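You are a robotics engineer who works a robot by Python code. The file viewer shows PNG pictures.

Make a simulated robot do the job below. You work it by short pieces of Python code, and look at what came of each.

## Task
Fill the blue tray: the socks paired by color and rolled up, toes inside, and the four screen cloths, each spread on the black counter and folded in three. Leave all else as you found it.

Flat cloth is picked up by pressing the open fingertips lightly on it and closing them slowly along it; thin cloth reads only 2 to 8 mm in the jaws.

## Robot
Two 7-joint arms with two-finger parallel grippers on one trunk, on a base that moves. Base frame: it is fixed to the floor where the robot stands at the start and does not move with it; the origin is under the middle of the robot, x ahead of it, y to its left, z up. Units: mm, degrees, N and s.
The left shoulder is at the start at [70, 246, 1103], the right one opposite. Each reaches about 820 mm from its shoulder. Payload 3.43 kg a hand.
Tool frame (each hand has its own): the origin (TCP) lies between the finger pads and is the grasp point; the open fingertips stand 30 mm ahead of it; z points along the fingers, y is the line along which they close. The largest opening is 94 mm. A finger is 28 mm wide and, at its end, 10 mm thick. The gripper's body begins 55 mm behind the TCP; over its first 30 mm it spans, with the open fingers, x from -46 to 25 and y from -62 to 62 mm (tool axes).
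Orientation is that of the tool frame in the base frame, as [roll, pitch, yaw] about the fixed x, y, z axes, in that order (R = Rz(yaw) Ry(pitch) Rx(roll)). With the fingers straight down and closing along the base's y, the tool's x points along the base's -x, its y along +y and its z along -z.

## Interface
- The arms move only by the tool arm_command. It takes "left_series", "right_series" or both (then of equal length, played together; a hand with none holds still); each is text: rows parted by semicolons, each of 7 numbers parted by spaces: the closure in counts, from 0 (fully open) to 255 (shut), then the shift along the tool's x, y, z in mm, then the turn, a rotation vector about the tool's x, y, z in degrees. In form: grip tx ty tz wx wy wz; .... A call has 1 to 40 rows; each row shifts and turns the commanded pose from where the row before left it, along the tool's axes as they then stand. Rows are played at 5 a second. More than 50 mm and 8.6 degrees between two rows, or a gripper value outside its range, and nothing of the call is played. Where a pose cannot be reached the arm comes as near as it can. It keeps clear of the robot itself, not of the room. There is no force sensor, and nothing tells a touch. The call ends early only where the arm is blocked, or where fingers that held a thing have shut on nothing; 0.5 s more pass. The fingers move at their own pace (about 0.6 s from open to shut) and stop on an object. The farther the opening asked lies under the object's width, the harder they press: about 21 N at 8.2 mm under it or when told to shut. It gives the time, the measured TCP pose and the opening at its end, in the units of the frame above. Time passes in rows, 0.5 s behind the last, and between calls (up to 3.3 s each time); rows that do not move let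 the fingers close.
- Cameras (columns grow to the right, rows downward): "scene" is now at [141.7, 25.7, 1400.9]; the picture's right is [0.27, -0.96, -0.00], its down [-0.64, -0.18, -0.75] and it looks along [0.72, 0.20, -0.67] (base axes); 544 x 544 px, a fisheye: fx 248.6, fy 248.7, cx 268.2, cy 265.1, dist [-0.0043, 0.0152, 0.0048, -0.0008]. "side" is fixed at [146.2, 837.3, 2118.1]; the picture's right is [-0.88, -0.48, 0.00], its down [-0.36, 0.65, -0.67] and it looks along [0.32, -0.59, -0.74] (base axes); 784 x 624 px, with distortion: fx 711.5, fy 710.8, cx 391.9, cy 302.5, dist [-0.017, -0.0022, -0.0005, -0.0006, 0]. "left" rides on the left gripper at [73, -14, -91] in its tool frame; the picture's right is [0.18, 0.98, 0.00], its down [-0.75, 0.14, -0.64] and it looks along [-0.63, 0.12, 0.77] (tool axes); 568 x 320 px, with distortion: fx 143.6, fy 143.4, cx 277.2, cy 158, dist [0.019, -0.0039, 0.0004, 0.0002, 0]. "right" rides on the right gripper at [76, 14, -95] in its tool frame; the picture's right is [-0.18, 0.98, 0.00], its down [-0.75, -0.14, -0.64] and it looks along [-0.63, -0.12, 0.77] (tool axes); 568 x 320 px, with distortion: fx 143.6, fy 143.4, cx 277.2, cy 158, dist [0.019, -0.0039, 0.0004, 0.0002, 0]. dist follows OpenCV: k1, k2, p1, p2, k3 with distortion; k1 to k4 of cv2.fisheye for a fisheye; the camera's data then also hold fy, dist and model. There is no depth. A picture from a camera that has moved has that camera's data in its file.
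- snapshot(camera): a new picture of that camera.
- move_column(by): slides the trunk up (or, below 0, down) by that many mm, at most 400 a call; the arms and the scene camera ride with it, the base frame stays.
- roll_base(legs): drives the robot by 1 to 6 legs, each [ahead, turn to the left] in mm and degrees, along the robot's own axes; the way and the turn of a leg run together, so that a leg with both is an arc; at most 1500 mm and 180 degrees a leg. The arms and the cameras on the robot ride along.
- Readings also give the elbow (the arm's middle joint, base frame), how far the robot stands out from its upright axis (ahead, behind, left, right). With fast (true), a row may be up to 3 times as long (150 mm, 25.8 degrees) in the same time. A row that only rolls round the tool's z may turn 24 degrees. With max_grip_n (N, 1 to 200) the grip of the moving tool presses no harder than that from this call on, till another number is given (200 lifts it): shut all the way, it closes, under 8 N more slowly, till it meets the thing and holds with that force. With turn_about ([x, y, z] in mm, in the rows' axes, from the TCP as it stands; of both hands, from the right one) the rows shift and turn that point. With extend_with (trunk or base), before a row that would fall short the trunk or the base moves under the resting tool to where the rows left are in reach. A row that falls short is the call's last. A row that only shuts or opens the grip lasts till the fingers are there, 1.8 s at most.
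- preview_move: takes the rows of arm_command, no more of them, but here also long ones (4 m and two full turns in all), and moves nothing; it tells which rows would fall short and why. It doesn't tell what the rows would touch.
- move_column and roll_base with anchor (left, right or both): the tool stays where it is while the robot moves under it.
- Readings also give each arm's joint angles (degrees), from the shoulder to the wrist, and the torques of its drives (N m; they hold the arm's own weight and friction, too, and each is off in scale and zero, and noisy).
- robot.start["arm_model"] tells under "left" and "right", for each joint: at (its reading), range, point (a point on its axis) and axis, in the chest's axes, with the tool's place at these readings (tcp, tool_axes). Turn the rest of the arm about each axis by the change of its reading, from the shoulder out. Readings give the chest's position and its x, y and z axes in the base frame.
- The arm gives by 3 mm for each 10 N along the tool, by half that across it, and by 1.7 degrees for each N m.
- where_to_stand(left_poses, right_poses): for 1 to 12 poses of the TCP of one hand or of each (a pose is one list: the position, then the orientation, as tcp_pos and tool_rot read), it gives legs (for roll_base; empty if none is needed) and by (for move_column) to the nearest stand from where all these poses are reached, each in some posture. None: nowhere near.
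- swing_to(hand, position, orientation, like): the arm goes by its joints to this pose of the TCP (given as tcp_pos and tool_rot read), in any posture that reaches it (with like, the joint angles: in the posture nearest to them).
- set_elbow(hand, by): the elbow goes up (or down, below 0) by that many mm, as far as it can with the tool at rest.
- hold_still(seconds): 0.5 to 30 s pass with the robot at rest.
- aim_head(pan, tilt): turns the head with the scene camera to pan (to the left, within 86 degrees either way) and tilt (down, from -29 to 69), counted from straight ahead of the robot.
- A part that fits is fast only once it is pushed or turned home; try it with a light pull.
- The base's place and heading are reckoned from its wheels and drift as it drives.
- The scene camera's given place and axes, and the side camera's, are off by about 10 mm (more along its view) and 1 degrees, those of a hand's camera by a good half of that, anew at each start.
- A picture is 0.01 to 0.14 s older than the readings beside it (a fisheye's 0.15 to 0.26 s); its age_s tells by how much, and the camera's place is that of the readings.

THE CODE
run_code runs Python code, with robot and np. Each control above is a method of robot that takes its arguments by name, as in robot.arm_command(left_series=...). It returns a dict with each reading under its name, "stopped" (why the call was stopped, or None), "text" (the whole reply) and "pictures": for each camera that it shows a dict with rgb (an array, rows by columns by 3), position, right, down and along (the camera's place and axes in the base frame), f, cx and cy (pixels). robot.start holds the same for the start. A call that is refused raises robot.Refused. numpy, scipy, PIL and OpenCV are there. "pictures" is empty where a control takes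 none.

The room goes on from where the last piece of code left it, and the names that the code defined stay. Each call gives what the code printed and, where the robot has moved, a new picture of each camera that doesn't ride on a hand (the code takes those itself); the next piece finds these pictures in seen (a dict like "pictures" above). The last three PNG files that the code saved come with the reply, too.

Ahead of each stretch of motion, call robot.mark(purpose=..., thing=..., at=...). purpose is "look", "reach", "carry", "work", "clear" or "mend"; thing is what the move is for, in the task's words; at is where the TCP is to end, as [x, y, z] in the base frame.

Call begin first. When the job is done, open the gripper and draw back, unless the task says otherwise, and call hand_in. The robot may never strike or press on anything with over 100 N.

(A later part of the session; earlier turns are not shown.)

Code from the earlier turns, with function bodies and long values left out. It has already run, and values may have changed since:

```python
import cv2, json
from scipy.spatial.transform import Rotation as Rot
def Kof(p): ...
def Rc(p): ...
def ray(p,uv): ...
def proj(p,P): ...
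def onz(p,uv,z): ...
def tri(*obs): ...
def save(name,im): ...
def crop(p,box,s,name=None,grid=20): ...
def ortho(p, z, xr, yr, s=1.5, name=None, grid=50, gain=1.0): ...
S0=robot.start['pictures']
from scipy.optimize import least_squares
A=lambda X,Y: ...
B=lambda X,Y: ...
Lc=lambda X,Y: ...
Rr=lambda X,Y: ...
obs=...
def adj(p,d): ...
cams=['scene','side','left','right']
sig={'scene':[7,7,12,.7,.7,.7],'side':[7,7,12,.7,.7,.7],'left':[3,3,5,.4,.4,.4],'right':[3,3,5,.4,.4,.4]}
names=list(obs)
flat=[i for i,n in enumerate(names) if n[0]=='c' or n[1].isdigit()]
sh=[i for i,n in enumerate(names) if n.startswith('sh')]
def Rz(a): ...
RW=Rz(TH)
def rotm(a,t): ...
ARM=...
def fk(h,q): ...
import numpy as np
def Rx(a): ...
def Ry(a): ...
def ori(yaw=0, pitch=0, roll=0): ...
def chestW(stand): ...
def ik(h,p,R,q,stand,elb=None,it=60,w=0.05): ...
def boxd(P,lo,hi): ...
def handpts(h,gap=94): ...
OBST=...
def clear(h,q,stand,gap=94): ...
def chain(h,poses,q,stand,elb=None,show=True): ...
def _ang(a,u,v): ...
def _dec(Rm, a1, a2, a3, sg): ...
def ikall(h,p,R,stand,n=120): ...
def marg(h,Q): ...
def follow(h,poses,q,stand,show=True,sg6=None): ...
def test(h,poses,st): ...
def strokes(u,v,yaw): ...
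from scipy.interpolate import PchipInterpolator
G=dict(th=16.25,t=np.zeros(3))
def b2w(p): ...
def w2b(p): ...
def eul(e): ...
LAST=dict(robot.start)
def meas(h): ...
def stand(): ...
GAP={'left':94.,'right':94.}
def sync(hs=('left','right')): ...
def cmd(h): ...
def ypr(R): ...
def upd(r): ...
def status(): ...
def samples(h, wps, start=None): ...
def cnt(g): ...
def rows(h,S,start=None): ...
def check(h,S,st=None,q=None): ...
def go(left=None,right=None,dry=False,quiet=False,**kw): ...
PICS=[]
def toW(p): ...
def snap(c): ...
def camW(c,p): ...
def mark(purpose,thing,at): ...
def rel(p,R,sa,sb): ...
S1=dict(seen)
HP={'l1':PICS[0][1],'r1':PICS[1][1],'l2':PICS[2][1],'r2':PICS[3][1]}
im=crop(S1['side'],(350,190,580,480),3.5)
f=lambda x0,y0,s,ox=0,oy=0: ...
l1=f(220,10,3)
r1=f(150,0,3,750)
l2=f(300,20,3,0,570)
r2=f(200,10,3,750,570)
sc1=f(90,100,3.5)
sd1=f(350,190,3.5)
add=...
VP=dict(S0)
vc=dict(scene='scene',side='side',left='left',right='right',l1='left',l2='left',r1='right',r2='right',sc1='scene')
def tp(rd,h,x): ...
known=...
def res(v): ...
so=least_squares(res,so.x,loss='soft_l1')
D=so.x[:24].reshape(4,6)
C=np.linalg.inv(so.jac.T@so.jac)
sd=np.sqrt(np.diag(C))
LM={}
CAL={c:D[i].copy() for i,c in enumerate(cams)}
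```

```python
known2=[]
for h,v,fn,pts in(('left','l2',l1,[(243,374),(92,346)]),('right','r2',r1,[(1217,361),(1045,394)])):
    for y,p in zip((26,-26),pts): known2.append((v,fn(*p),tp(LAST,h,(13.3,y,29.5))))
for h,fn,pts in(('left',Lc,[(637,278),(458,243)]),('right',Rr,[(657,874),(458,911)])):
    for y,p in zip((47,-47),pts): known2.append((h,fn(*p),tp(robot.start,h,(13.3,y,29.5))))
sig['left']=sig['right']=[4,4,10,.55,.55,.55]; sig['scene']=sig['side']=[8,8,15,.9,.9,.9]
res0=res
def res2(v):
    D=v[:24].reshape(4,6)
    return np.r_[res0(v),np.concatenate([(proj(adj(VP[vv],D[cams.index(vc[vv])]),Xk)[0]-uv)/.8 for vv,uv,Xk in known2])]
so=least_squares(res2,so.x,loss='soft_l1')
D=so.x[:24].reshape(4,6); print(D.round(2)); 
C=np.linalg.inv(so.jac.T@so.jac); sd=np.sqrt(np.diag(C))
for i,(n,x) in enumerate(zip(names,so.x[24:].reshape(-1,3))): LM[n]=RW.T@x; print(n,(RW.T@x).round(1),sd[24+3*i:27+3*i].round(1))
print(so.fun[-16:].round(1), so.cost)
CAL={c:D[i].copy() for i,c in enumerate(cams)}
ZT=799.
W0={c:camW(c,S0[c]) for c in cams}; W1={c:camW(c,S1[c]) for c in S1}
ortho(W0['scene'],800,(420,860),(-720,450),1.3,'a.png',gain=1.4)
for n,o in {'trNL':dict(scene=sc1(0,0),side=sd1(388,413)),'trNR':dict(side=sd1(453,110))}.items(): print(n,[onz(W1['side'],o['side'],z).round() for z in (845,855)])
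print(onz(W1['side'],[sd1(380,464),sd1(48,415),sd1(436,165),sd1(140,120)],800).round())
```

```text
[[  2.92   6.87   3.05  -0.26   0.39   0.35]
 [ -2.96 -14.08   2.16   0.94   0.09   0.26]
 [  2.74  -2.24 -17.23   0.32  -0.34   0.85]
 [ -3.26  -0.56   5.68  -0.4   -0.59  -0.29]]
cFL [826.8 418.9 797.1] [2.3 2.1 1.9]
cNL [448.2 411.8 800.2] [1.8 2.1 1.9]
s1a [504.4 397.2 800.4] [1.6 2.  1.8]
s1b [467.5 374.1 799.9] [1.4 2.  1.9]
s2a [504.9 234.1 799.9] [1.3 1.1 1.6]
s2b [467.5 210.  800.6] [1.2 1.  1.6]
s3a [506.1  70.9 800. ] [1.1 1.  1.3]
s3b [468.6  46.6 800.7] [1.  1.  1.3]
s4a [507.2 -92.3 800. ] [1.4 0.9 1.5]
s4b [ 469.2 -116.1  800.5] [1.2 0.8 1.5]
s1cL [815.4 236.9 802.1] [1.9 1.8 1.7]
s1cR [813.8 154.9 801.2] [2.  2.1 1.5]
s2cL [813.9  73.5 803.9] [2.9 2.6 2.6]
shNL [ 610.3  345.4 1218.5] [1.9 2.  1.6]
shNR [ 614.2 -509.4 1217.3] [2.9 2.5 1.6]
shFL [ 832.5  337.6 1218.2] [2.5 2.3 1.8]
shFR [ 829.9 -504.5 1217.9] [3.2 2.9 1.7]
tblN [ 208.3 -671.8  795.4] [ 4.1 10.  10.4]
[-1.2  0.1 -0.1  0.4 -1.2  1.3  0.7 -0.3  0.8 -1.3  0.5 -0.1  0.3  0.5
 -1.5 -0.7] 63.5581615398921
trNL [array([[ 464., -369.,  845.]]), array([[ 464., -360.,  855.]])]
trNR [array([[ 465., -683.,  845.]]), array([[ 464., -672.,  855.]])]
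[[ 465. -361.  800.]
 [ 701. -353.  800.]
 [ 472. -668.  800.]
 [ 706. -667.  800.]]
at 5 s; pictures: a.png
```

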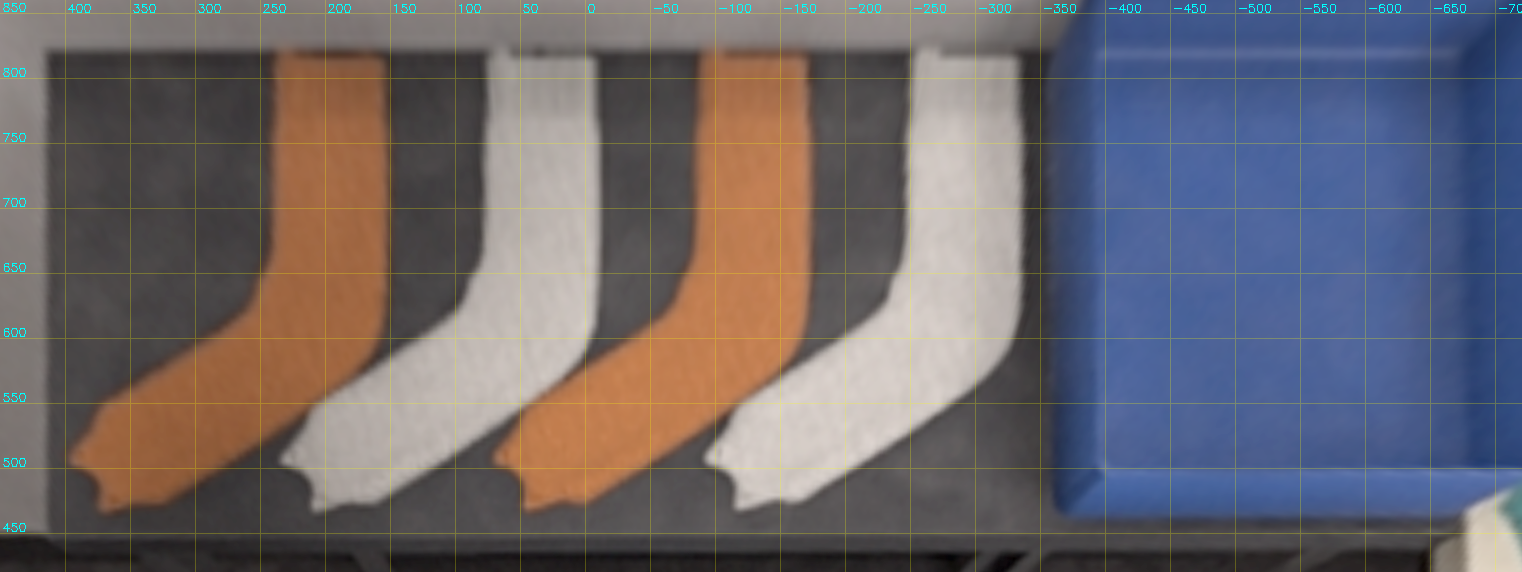

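```python
OBST.update({'shelf':((610,-510,1181),(840,346,1218)),'wall':((829,-2000,0),(900,2000,3000)),
 'brkL':((815,265,1065),(840,295,1181)),'brkR':((815,-460,1065),(840,-430,1181)),'brkL2':((640,265,1171),(840,295,1181)),'brkR2':((640,-460,1171),(840,-430,1181)),
 'trayL':((462,-364,790),(822,-357,856)),'trayR':((462,-676,790),(822,-668,856)),'trayN':((461,-676,790),(468,-357,856)),'trayF':((815,-676,790),(822,-357,856))})
mark('reach','white sock',(515,180,830))
r=upd(robot.roll_base(legs=[[152,16.2]])); print(r['text'][:200]); sync(); status()
r=upd(robot.aim_head(pan=0,tilt=48)); 
sc=snap('scene'); L=snap('left'); R_=snap('right')
ortho(sc,800,(420,860),(-720,450),1.3,'a.png',gain=1.4)
save('b.png',np.hstack([ortho(L,800,(420,860),(-150,450),1.3,gain=1.3),ortho(R_,800,(420,860),(-450,150),1.3,gain=1.3)]))
```

```text
time: 6.5
left_tcp_pos: [438.2, 301.3, 939.0]
left_tool_rot: [-179.9, 0.0, 169.0]
left_finger_gap: 51.8
left_joint angles: [95.7, 59.7, 113.3, 129.5, 56.4, 140.9, 172.5]
left_joint torques: [10.58, 0.
t 6.5 stand [ 1.539e+02 -2.130e+01 -4.000e-01  9.799e+02]
left [505.  166.6 939. ] ypr [-27.3  -0.   -0.1] gap 51.8 dcmd [0. 0. 0.] q [ 96.  60. 113. 130.  56. 141. 172.] ('shelf', 59, array([ 394.,  460., 1008.]))
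right [ 567.2 -136.5  934. ] ypr [-2.4 19.9  0. ] gap 52.1 dcmd [0. 0. 0.] q [144.  41.  62. 126. -46. -87. 104.] ('shelf', 69, array([ 371., -439., 1162.]))
at 8 s; pictures: scene, side, a.png, b.png
```

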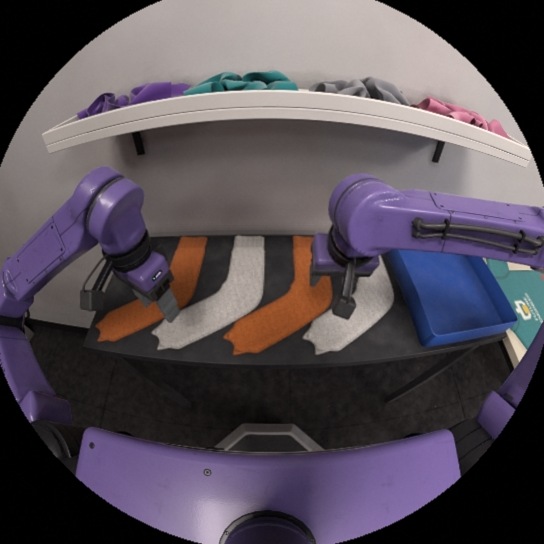

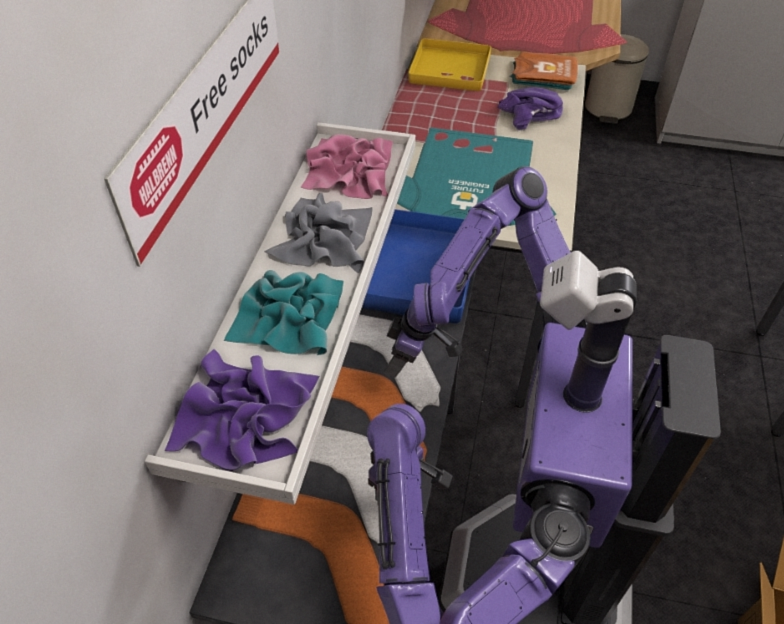

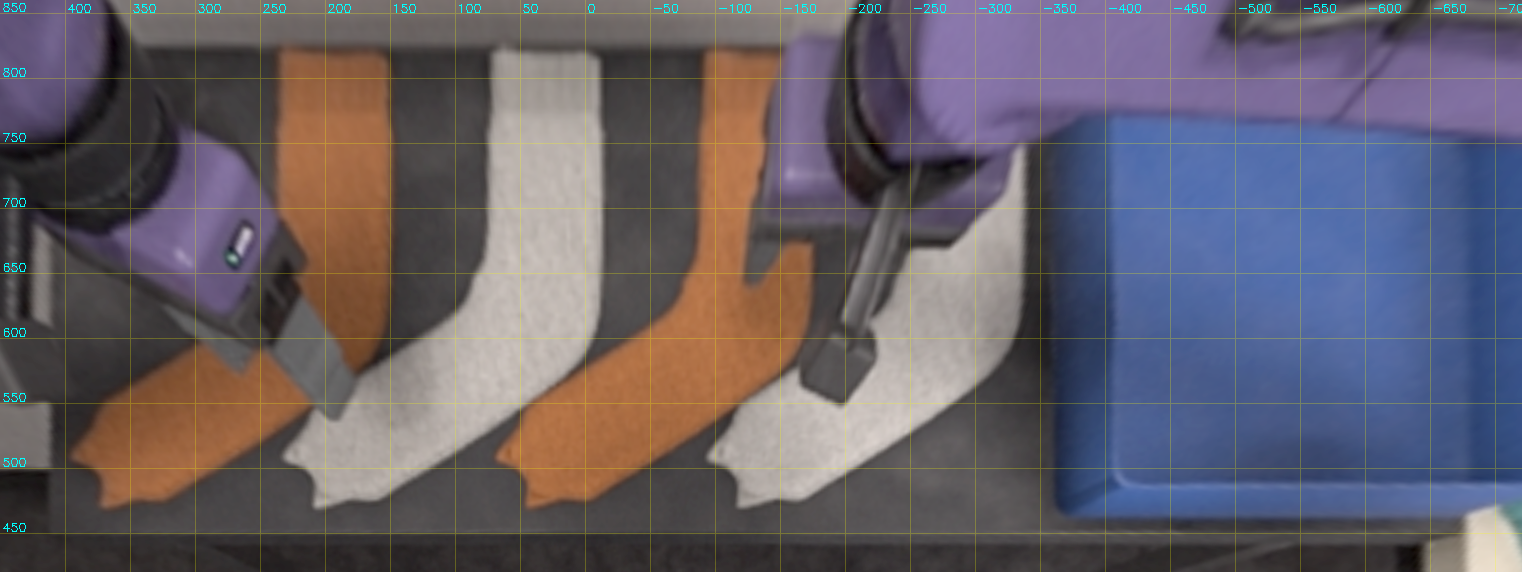

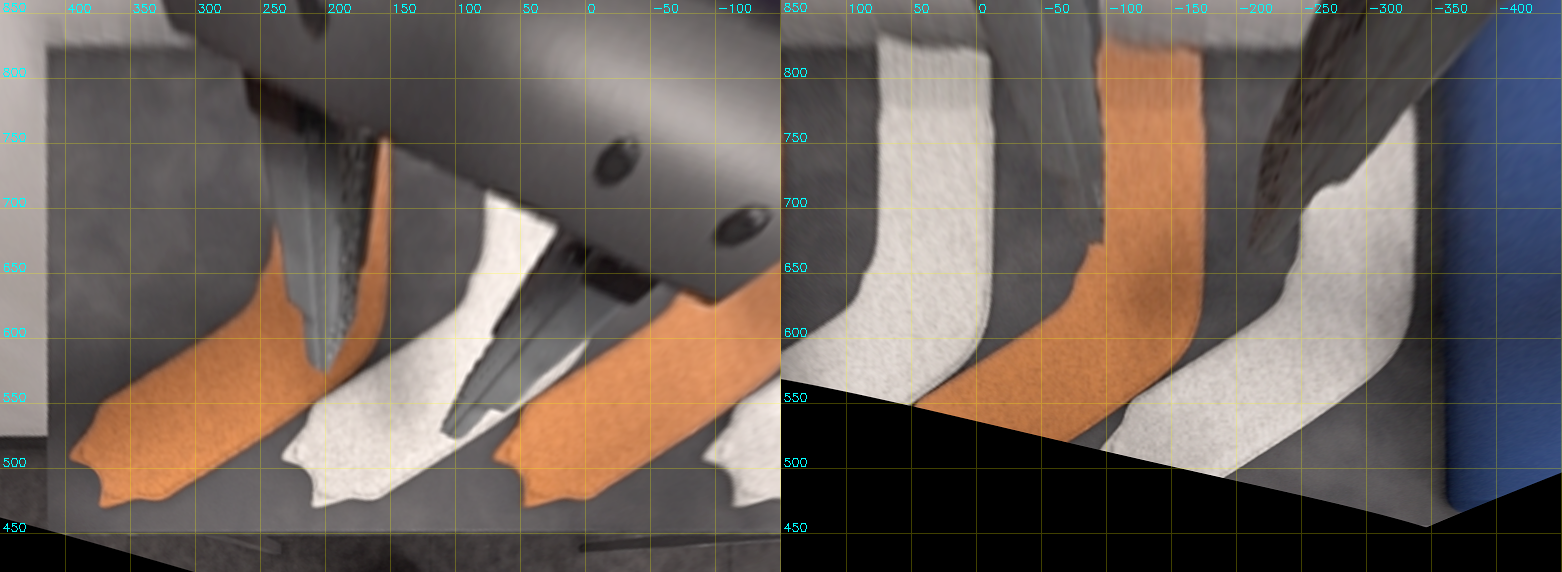

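```python
def shiftG(du,dv,dth=0,about=(600,0)):
    # things appear displaced by (du,dv) and turned by dth about 'about' relative to the map
    c=np.array([about[0],about[1],0.]); Rg=Rz(G['th'])
    G['t']=G['t']+Rg@(c+np.array([du,dv,0])-Rz(dth)@c); G['th']+=dth
Lprev=PICS[-2][1]
shiftG(2.5,-1.5)
lw=[(5,(512,173,885),ori(-36),52),(4,(515,175,843),ori(-40),52)]
rw=[(5,(715,-10,895),ori(0,14),52),(4,(765,32,845),ori(0,5),52)]
for h,w in(('left',lw),('right',rw)): check(h,samples(h,w)); print(rows(h,samples(h,w))[1])
mark('reach','white sock',(515,175,828))
go(lw,rw)
L=snap('left'); R_=snap('right'); Lp=camW('left',Lprev)
save('a.png',np.vstack([crop(L,(140,0,440,200),4),crop(Lp,(140,0,440,200),4)]))
crop(R_,(140,0,440,220),4,'b.png');
```

```text
left rows 9 bad [] clear (('shelf', 64), 0) margin 10.0 maxdq 15.0 qend [ 65.  60. 126. 134.  37. 140. 157.] elb [380. 463. 925.]
[11.3  1.8]
right rows 9 bad [] clear (('wall', 23), 8) margin 12.0 maxdq 11.0 qend [ 103.  -11.   72.   37.  -38. -102.   77.] elb [ 493. -186. 1033.]
[50.2  2.3]
Traceback (most recent call last):
  File "code17", line 12, in <module>
    go(lw,rw)
    ~~^^^^^^^
Refused: row 1 steps farther than a row can; nothing moved
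at 8 s; pictures: scene, side
```

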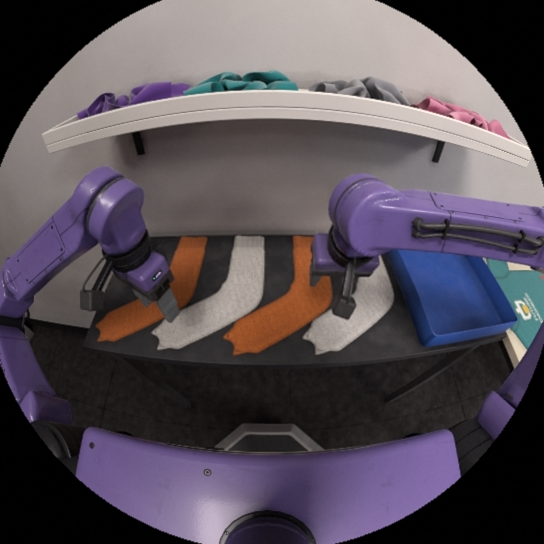

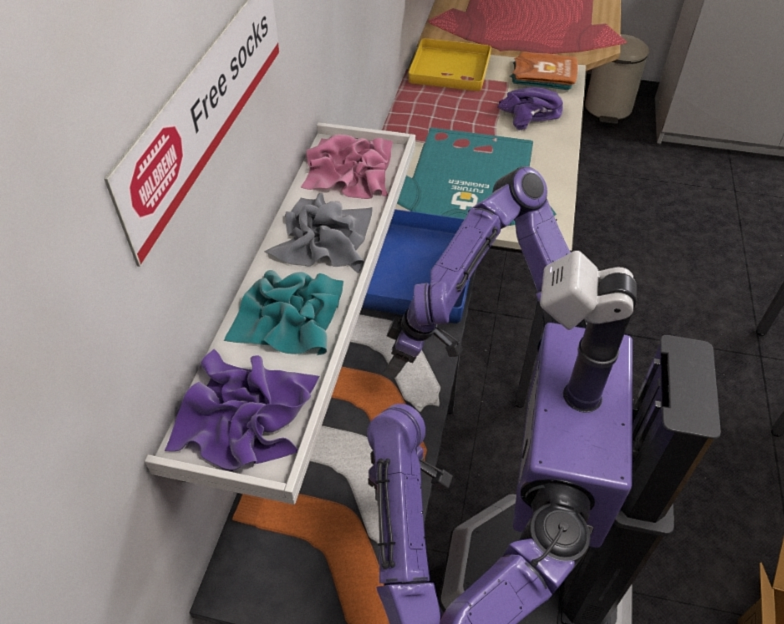

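```python
from scipy.interpolate import CubicHermiteSpline
from scipy.spatial.transform import Slerp
def samples(h,wps,start=None):
    p,R=cmd(h) if start is None else start; g=GAP[h]; T=[0];P=[p];Rs=[R];Gs=[g]
    for w in wps:
        w=list(w)+[None]*(4-len(w))
        T.append(T[-1]+w[0]); P.append(P[-1] if w[1] is None else np.array(w[1],float)); Rs.append(Rs[-1] if w[2] is None else w[2]); Gs.append(Gs[-1] if w[3] is None else w[3])
    tt=np.arange(1,T[-1]+1); P=np.array(P); T=np.array(T,float)
    dP=PchipInterpolator(T,P).derivative()(T) if len(T)>2 else np.zeros_like(P)
    dP[0]=.5*(P[1]-P[0])/(T[1]-T[0]); dP[-1]=.4*(P[-1]-P[-2])/(T[-1]-T[-2])
    Pp=CubicHermiteSpline(T,P,dP)(tt)
    RR=Slerp(T,Rot.from_matrix(np.array(Rs)))(tt).as_matrix()
    return list(zip(Pp,RR,np.interp(tt,T,Gs)))
lw=[(6,(512,173,885),ori(-36),52),(4,(515,175,843),ori(-40),52)]
rw=[(6,(715,-10,895),ori(0,14),52),(4,(765,32,845),ori(0,5),52)]
mark('reach','white sock',(515,175,828))
go(lw,rw)
L=snap('left'); R_=snap('right'); Lp=camW('left',Lprev)
save('a.png',np.vstack([crop(L,(140,0,440,200),4),crop(Lp,(140,0,440,200),4)]))
crop(R_,(140,0,440,220),4,'b.png');
```

```text
t 10.2 stand [ 1.500e+02 -2.030e+01 -3.000e-01  9.789e+02]
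left [513.3 175.5 843.6] ypr [-40.   -0.2   0.2] gap 51.8 dcmd [-1.7  0.5  0.6] q [ 84.  64. 107. 134.  52. 125. 166.] ('top', 99, array([373., 474., 971.]))
right [763.2  32.5 846.4] ypr [-0.1  5.1 -0.1] gap 52.1 dcmd [-1.8  0.5  1.4] q [ 106.  -12.   66.   38.  -32. -100.   76.] ('wall', 25, array([ 490., -184., 1042.]))
at 10 s; pictures: scene, side, a.png, b.png
```

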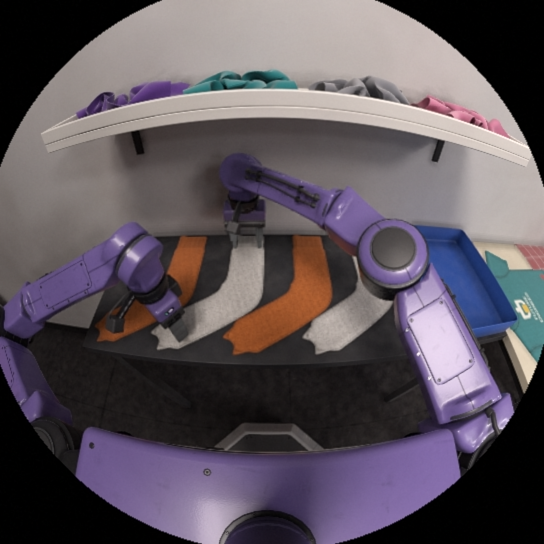

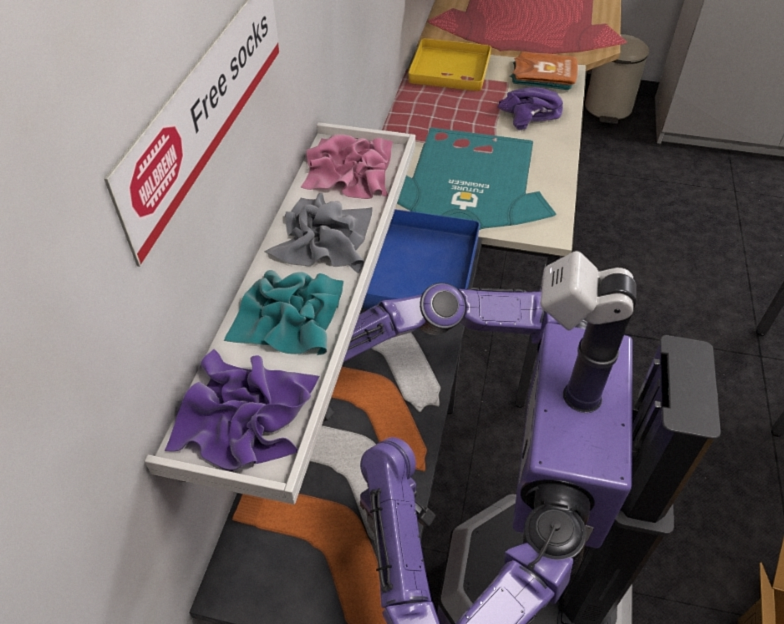

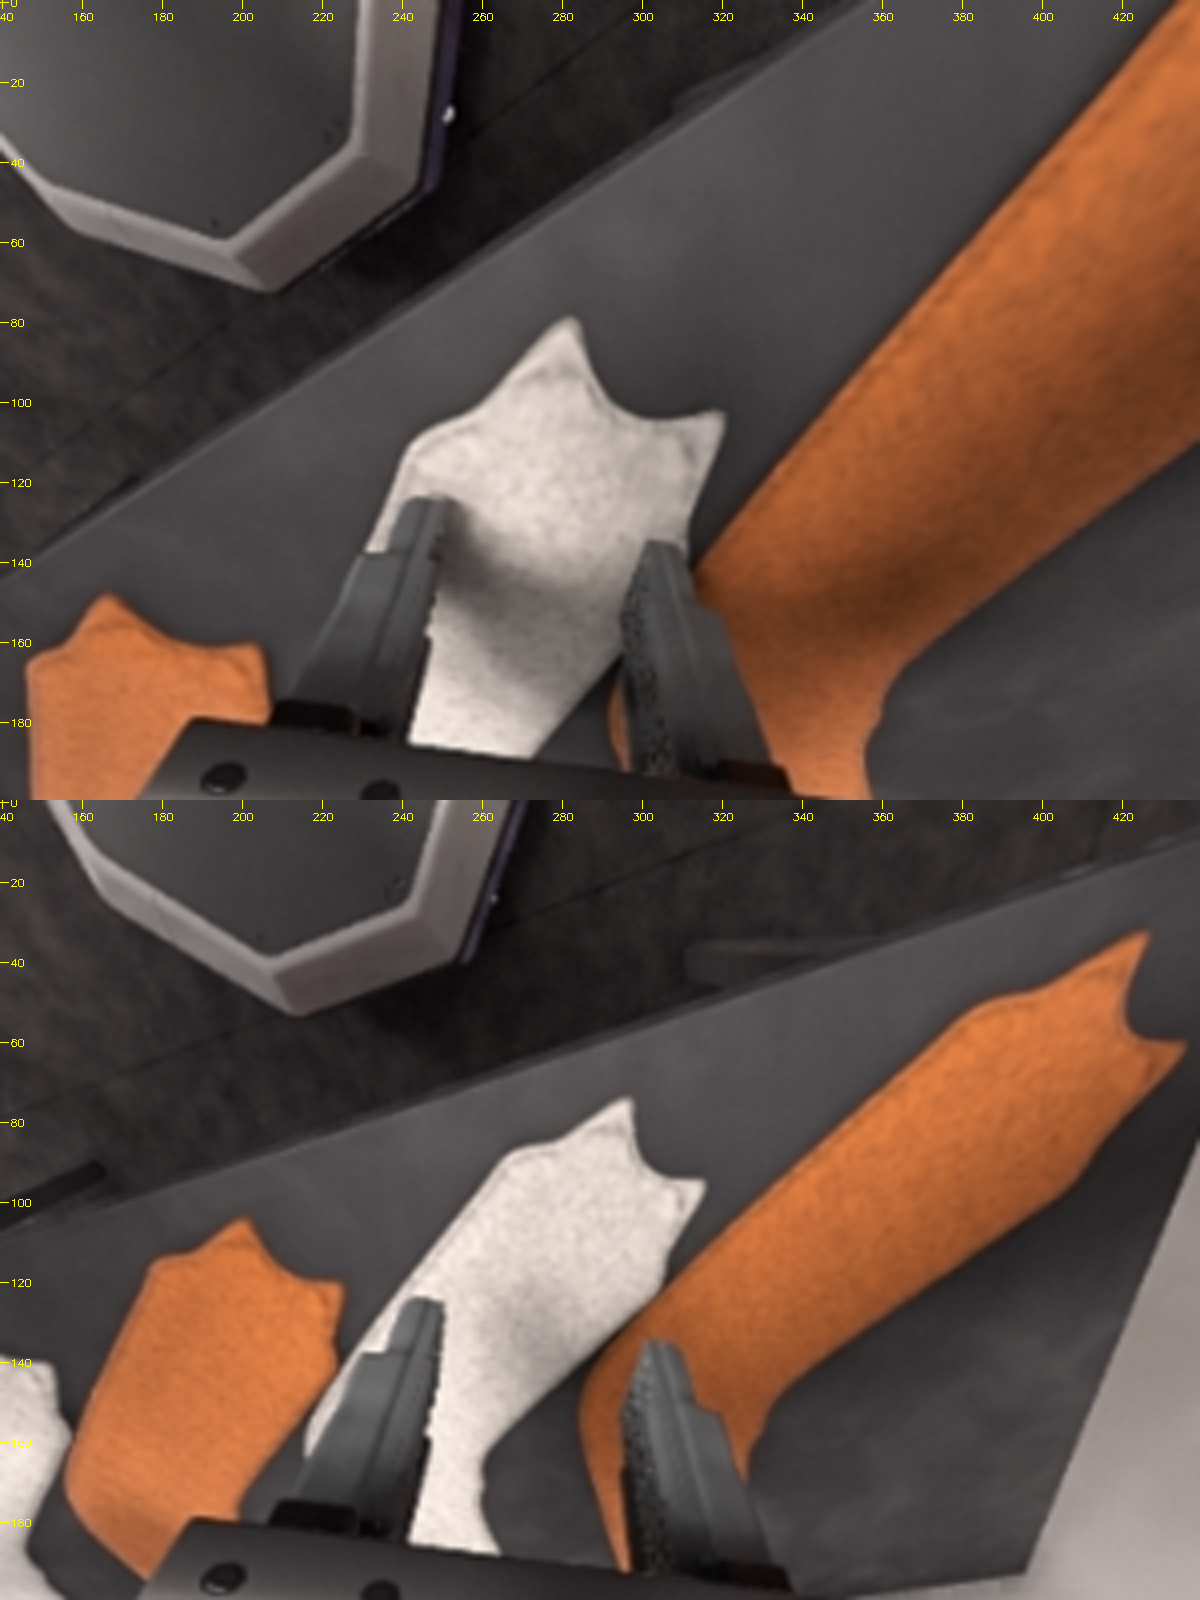

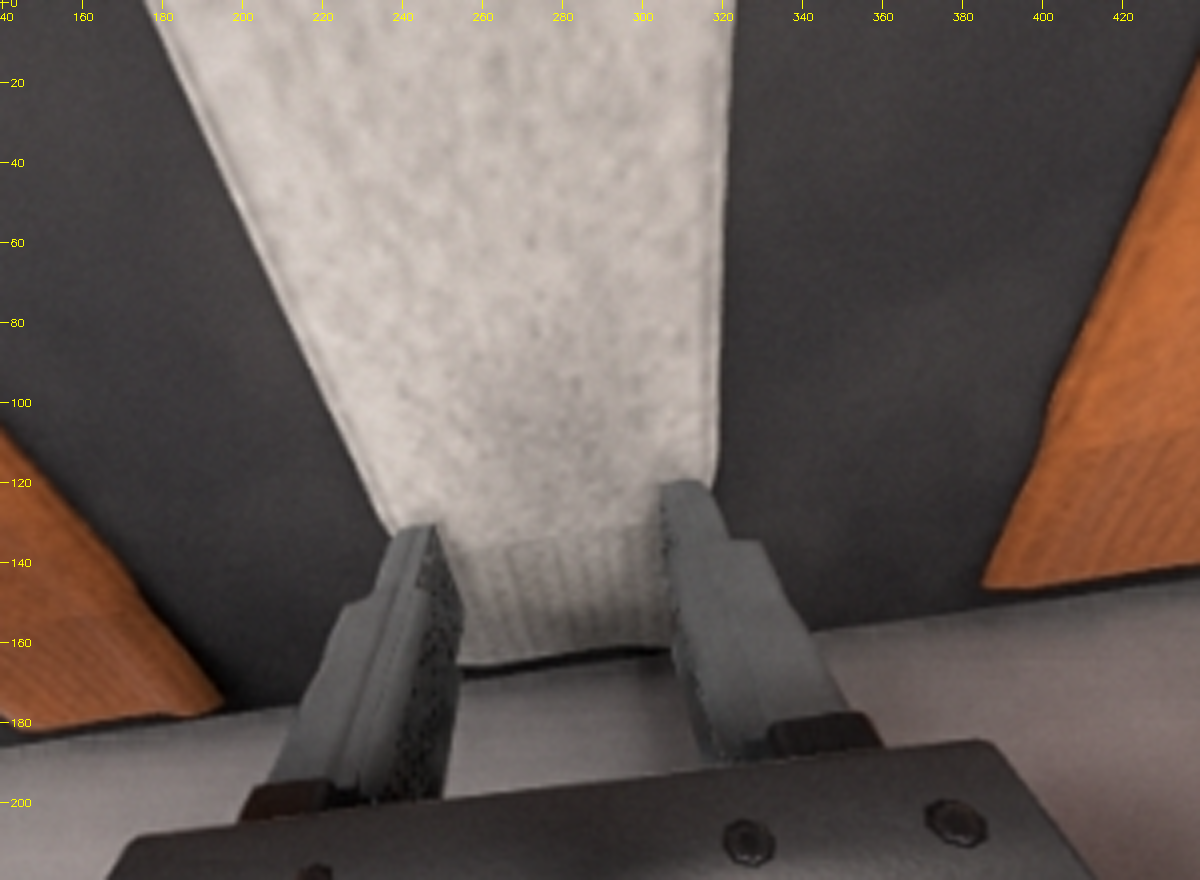

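```python
fa=f(140,0,4); fb=f(140,0,4,0,800)
for a_,b_ in(((574,316),(630,1098)),((725,411),(706,1181)),((106,592),(246,1217))):
    print(tri((L,fa(*a_)),(Lp,fb(*b_))), onz(L,fa(*a_),800).round(1), onz(Lp,fb(*b_),800).round(1))
# sock widths / spacing seen by right camera
for z in(797,800,803): print(z,onz(R_,[fa(983,588),fa(224,708),fa(146,0),fa(736,0),fa(719,400),fa(315,390)],z).round(1)[:,:2].tolist())
print(LAST['left_joint torques'],LAST['right_joint torques'])
save('a.png',np.hstack([ortho(L,800,(440,640),(60,300),3,gain=1.1,grid=20),ortho(R_,800,(640,840),(-100,170),3,gain=1.1,grid=20)]))
```

```text
(array([467.9, 211.6, 799.2]), [0.2, 0.2]) [[467.6 211.6 800. ]] [[467.9 211.5 800. ]]
(array([505.2, 235.5, 798.6]), [0.2, 0.2]) [[504.5 235.2 800. ]] [[504.8 235.4 800. ]]
(array([466.9,  50.2, 801.9]), [0.4, 0.4]) [[466.9  48.  800. ]] [[467.7  49.  800. ]]
797 [[819.3, 156.8], [824.7, -99.5], [665.1, -12.8], [681.2, 76.5], [744.2, 75.7], [724.4, -15.0]]
800 [[816.2, 154.3], [821.4, -96.3], [665.5, -11.5], [681.2, 75.8], [742.8, 75.0], [723.5, -13.7]]
803 [[813.1, 151.8], [818.2, -93.1], [665.9, -10.2], [681.2, 75.1], [741.4, 74.2], [722.5, -12.4]]
[9.95, 1.79, 8.1, -0.79, 0.13, 0.11, -0.11] [18.04, 2.65, 5.52, -4.16, -0.08, 0.02, 0.07]
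at 10 s; pictures: a.png
```

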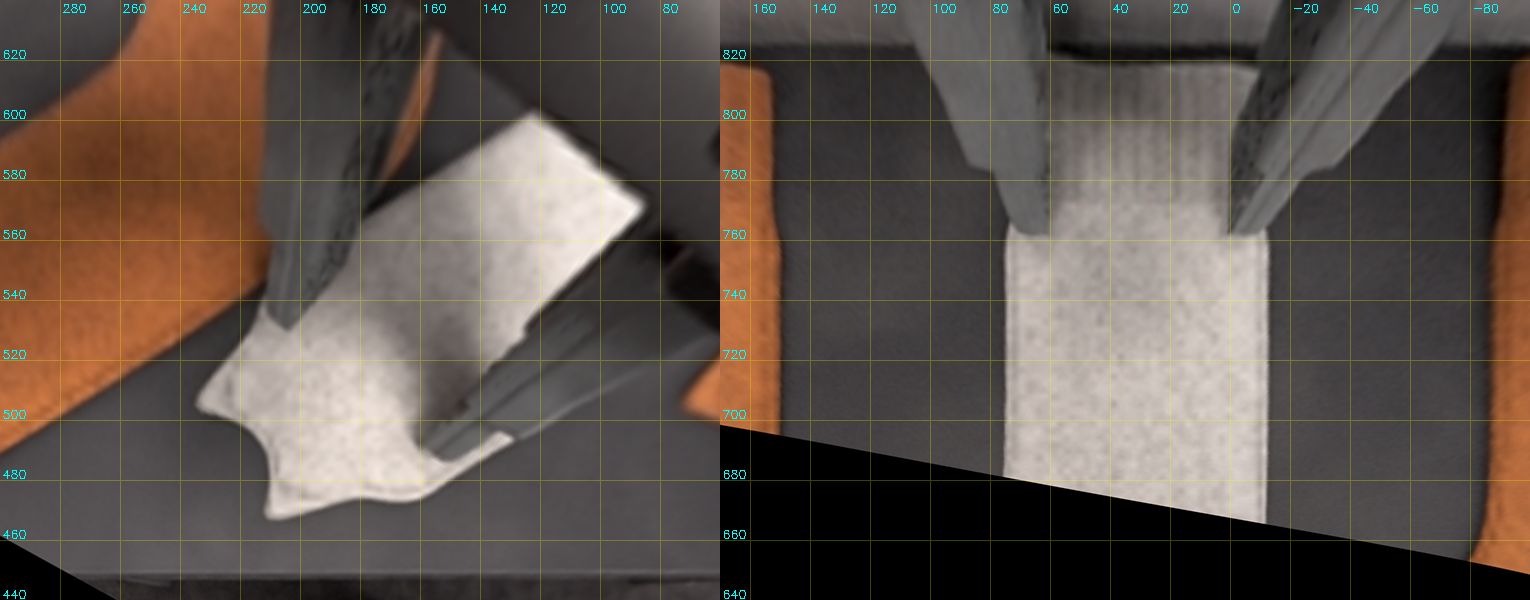

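```python
def jac(h):
    q=np.array(LAST[h+'_joint angles']); t,T,Ps,As=fk(h,q); c,Rcw=chestW(stand())
    return (np.cross(As,t-Ps)@Rcw.T)/1000.
def tq(h): return np.array(LAST[h+'_joint torques'])
t0={h:tq(h) for h in ARM}
def dforce(h,t0): 
    J=jac(h); return np.linalg.lstsq(J,-(tq(h)-t0),rcond=None)[0].round(1),(tq(h)-t0).round(2)
go([(3,(517,174,827.3))],[(3,(766,31,827.8))])
for h in ARM: print(h,dforce(h,t0[h]))
```

```text
t 11.2 stand [ 1.486e+02 -2.040e+01 -3.000e-01  9.793e+02]
left [514.6 174.4 831.5] ypr [-40.1  -0.    0.1] gap 51.8 dcmd [-2.4  0.4  4.2] q [ 82.  64. 106. 134.  51. 123. 167.] ('top', 87, array([372., 474., 967.]))
right [764.1  31.4 833.3] ypr [-0.1  5.4  0. ] gap 52.1 dcmd [-1.9  0.4  5.5] q [105. -11.  65.  38. -33. -97.  75.] ('wall', 24, array([ 490., -185., 1037.]))
left (array([-1.7,  1.8,  9.1]), array([-2.15, -0.56, -2.6 , -0.26, -0.1 , -0.21,  0.  ]))
right (array([-1.7, -3.1,  8.8]), array([-4.66, -2.27, -1.11,  0.97,  0.31, -0.17, -0.07]))
at 11 s; pictures: scene, side
```

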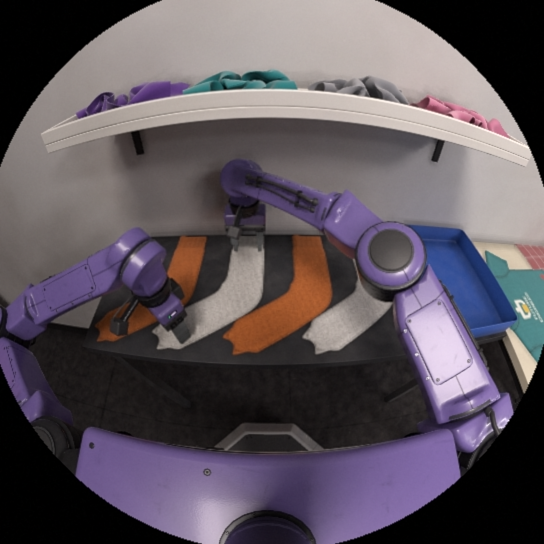

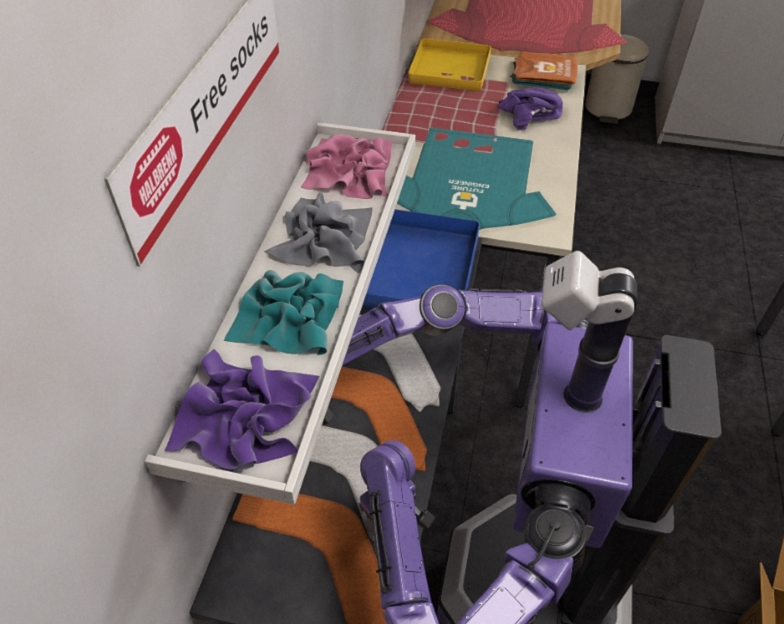

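```python
ZT=800.
go([(1,(517,174,828.8),None,46),(6,None,None,0),(1,)],[(1,(766,31,829.8),None,46),(6,None,None,0),(1,)])
for h in ARM: print(h,dforce(h,t0[h]))
L=snap('left'); R_=snap('right')
save('a.png',np.hstack([crop(L,(180,40,380,200),4),crop(R_,(180,40,380,200),4)]))
```

```text
t 18.1 stand [ 1.493e+02 -2.030e+01 -3.000e-01  9.789e+02]
left [514.8 173.7 831.7] ypr [-40.2   0.1   0.3] gap 3.8 dcmd [-2.2 -0.3  2.9] q [ 82.  64. 106. 134.  51. 123. 167.] ('top', 86, array([373., 473., 967.]))
right [764.1  31.2 833.4] ypr [0.1 5.3 0. ] gap 7.8 dcmd [-1.9  0.2  3.6] q [105. -11.  64.  39. -33. -97.  75.] ('wall', 24, array([ 491., -186., 1038.]))
left (array([ 0.7, -0.1,  5.4]), array([-1.23, -0.06, -2.11,  0.23,  0.13,  0.18,  0.02]))
right (array([-2.2, -1.8,  4.8]), array([-2.38, -0.89, -0.55,  0.15, -0.02, -0.07, -0.06]))
at 18 s; pictures: scene, side, a.png
```

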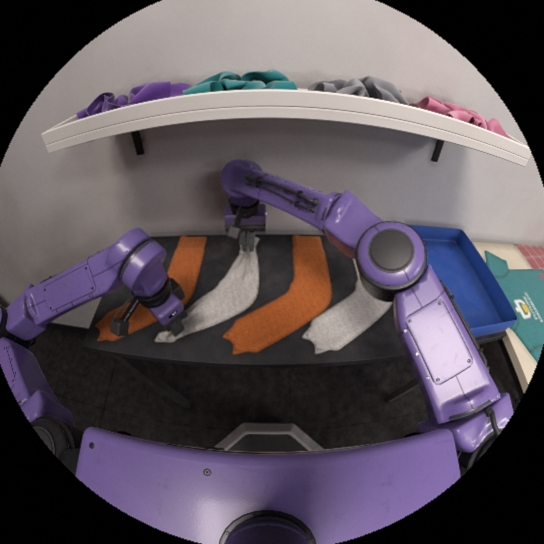

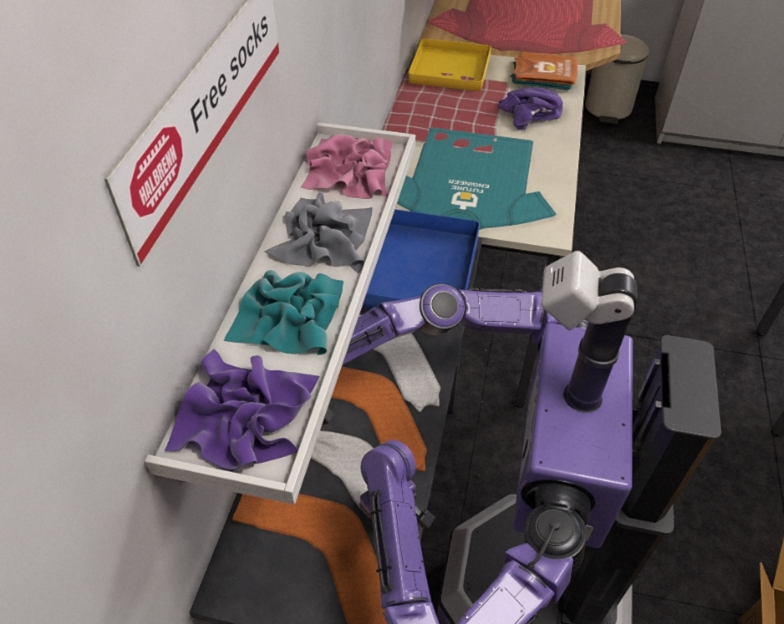

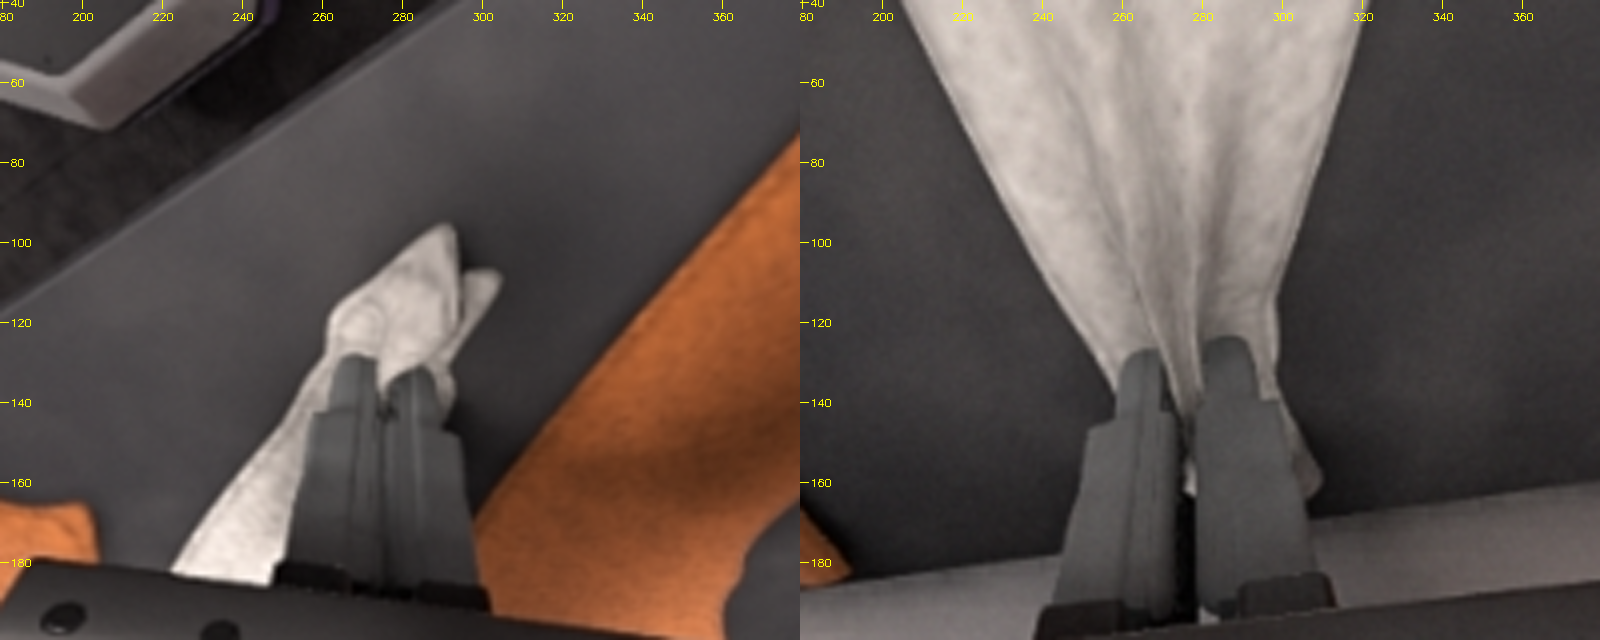

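```python
PL=np.array([517,174,830.]); PR=np.array([766,31,831.])
off=[(4,(-3,-5,55)),(3,(-10,-45,80))]
lw=[(n,PL+o) for n,o in off]; rw=[(n,PR+o) for n,o in off]
for h,w in(('left',lw),('right',rw)): check(h,samples(h,w))
mark('carry','white sock',PL+(2,-326,4))
go(lw,rw)
L=snap('left'); R_=snap('right'); sc=snap('scene')
save('a.png',np.hstack([crop(L,(130,40,380,220),3),crop(R_,(160,20,410,200),3)]))
crop(sc,(110,190,400,380),4,'b.png');
```

```text
left rows 7 bad [] clear (('shelf', 73), 6) margin 9.0 maxdq 9.0 qend [ 80.  48. 124. 129.  38. 152. 158.] elb [433. 423. 957.]
right rows 7 bad [] clear (('wall', 22), 0) margin 12.0 maxdq 6.0 qend [ 107.    1.   82.   49.  -39. -112.   85.] elb [ 496. -242. 1060.]
t 20.1 stand [ 1.502e+02 -1.990e+01 -3.000e-01  9.803e+02]
left [505.8 129.2 911.2] ypr [-40.2  -0.1   0.2] gap 3.8 dcmd [-1.2  0.2  1.2] q [ 94.  53. 110. 129.  56. 134. 169.] ('shelf', 73, array([ 420.,  438., 1002.]))
right [755.1 -13.8 912. ] ypr [-0.   5.1  0.1] gap 7.8 dcmd [-0.9  0.2  1. ] q [ 114.   -1.   68.   50.  -29. -104.   79.] ('shelf', 21, array([ 487., -237., 1088.]))
at 20 s; pictures: scene, side, a.png, b.png
```

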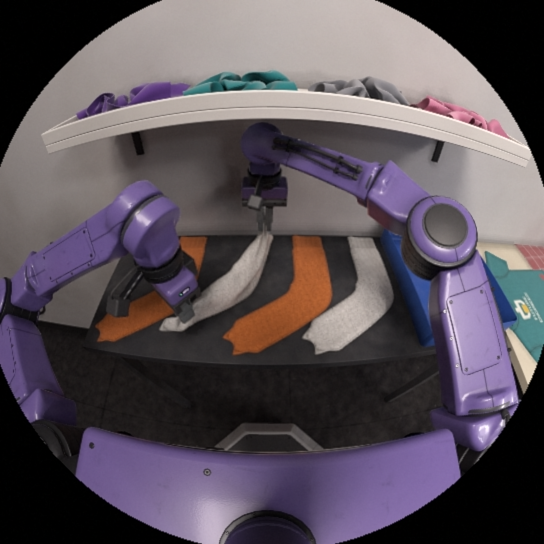

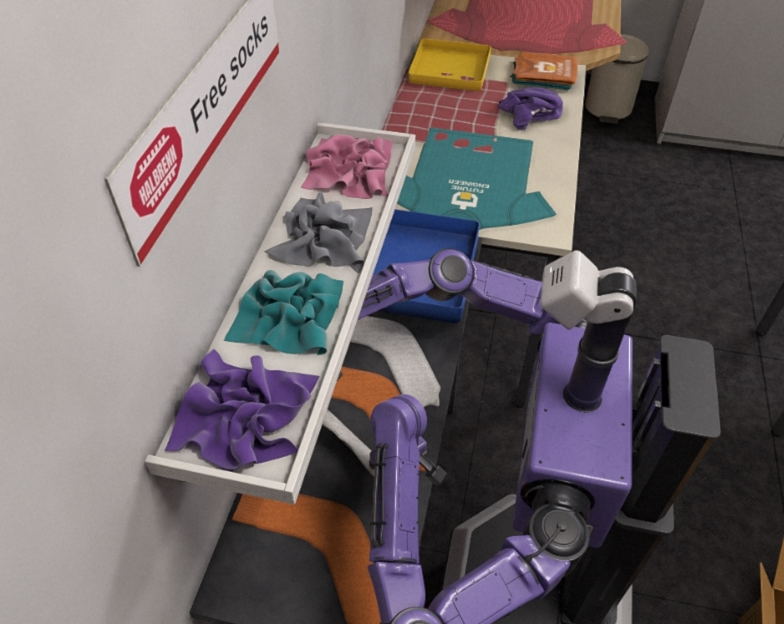

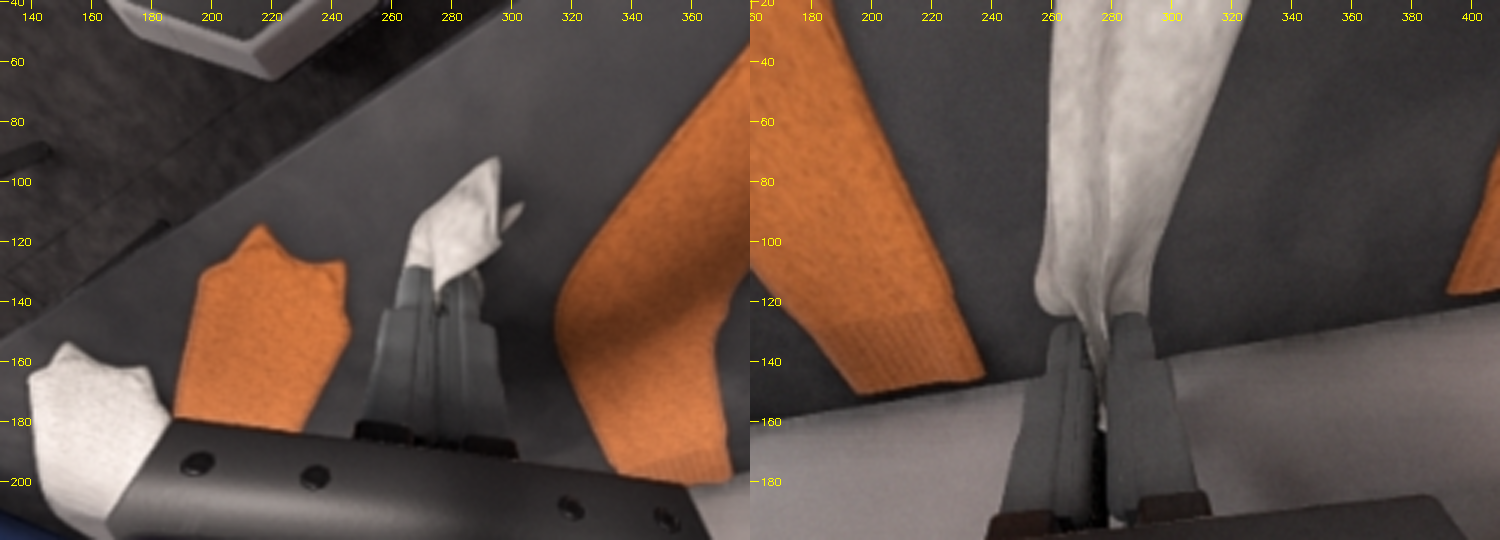

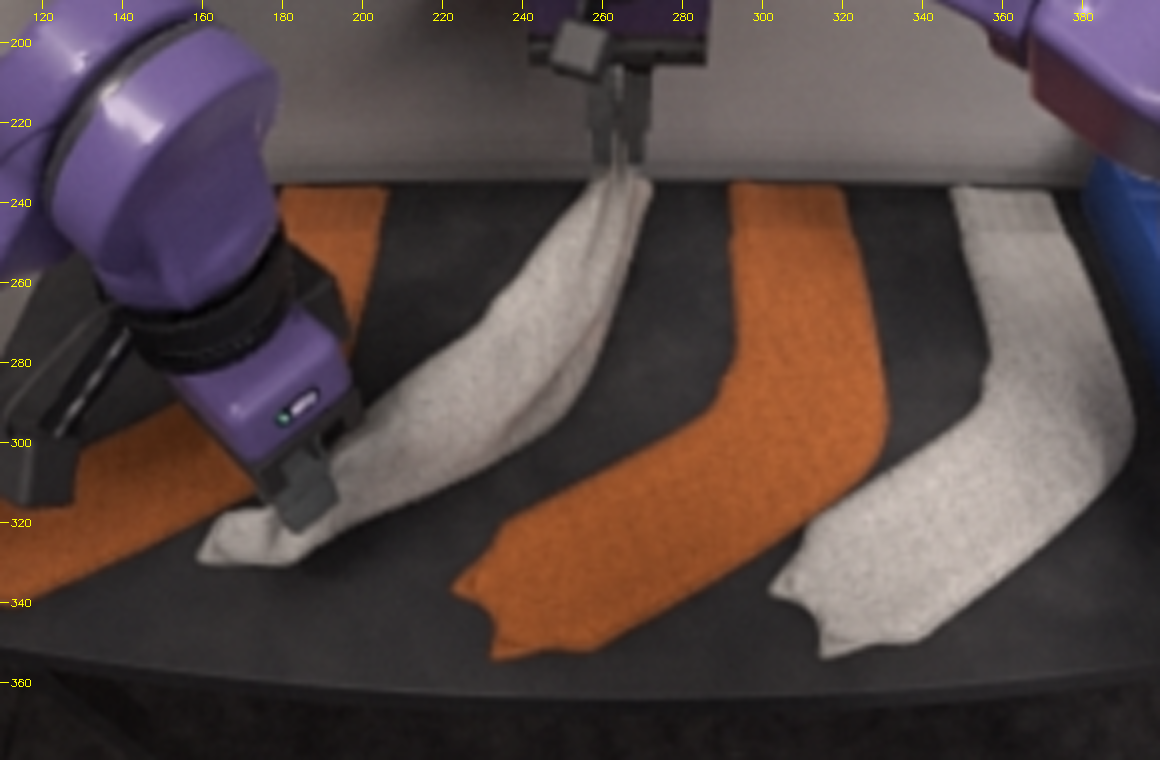

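```python
fs=f(110,190,4)
for X in((570,410),(500,465),(610,310),(440,490)):
    print([onz(sc,fs(*X),z)[0].round().tolist() for z in(802,820,840)])
sd=camW('side',seen['side'])
im=crop(sd,(290,350,450,520),5); 
for X in((570,410),(500,465)):
  for z,c in((802,(255,0,0)),(820,(0,255,0)),(840,(0,0,255))):
    u=proj(sd,onz(sc,fs(*X),z))[0]; cv2.circle(im,(int((u[0]-290+.5)*5),int((u[1]-350+.5)*5)),3,c,-1)
save('a.png',im); save('b.png',np.vstack([L['rgb'],R_['rgb']]))
```

```text
[[620.0, 14.0, 802.0], [607.0, 13.0, 820.0], [592.0, 11.0, 840.0]]
[[582.0, 52.0, 802.0], [570.0, 49.0, 820.0], [558.0, 45.0, 840.0]]
[[697.0, -7.0, 802.0], [681.0, -8.0, 820.0], [663.0, -8.0, 840.0]]
[[565.0, 83.0, 802.0], [554.0, 79.0, 820.0], [542.0, 75.0, 840.0]]
at 20 s; pictures: a.png, b.png
```

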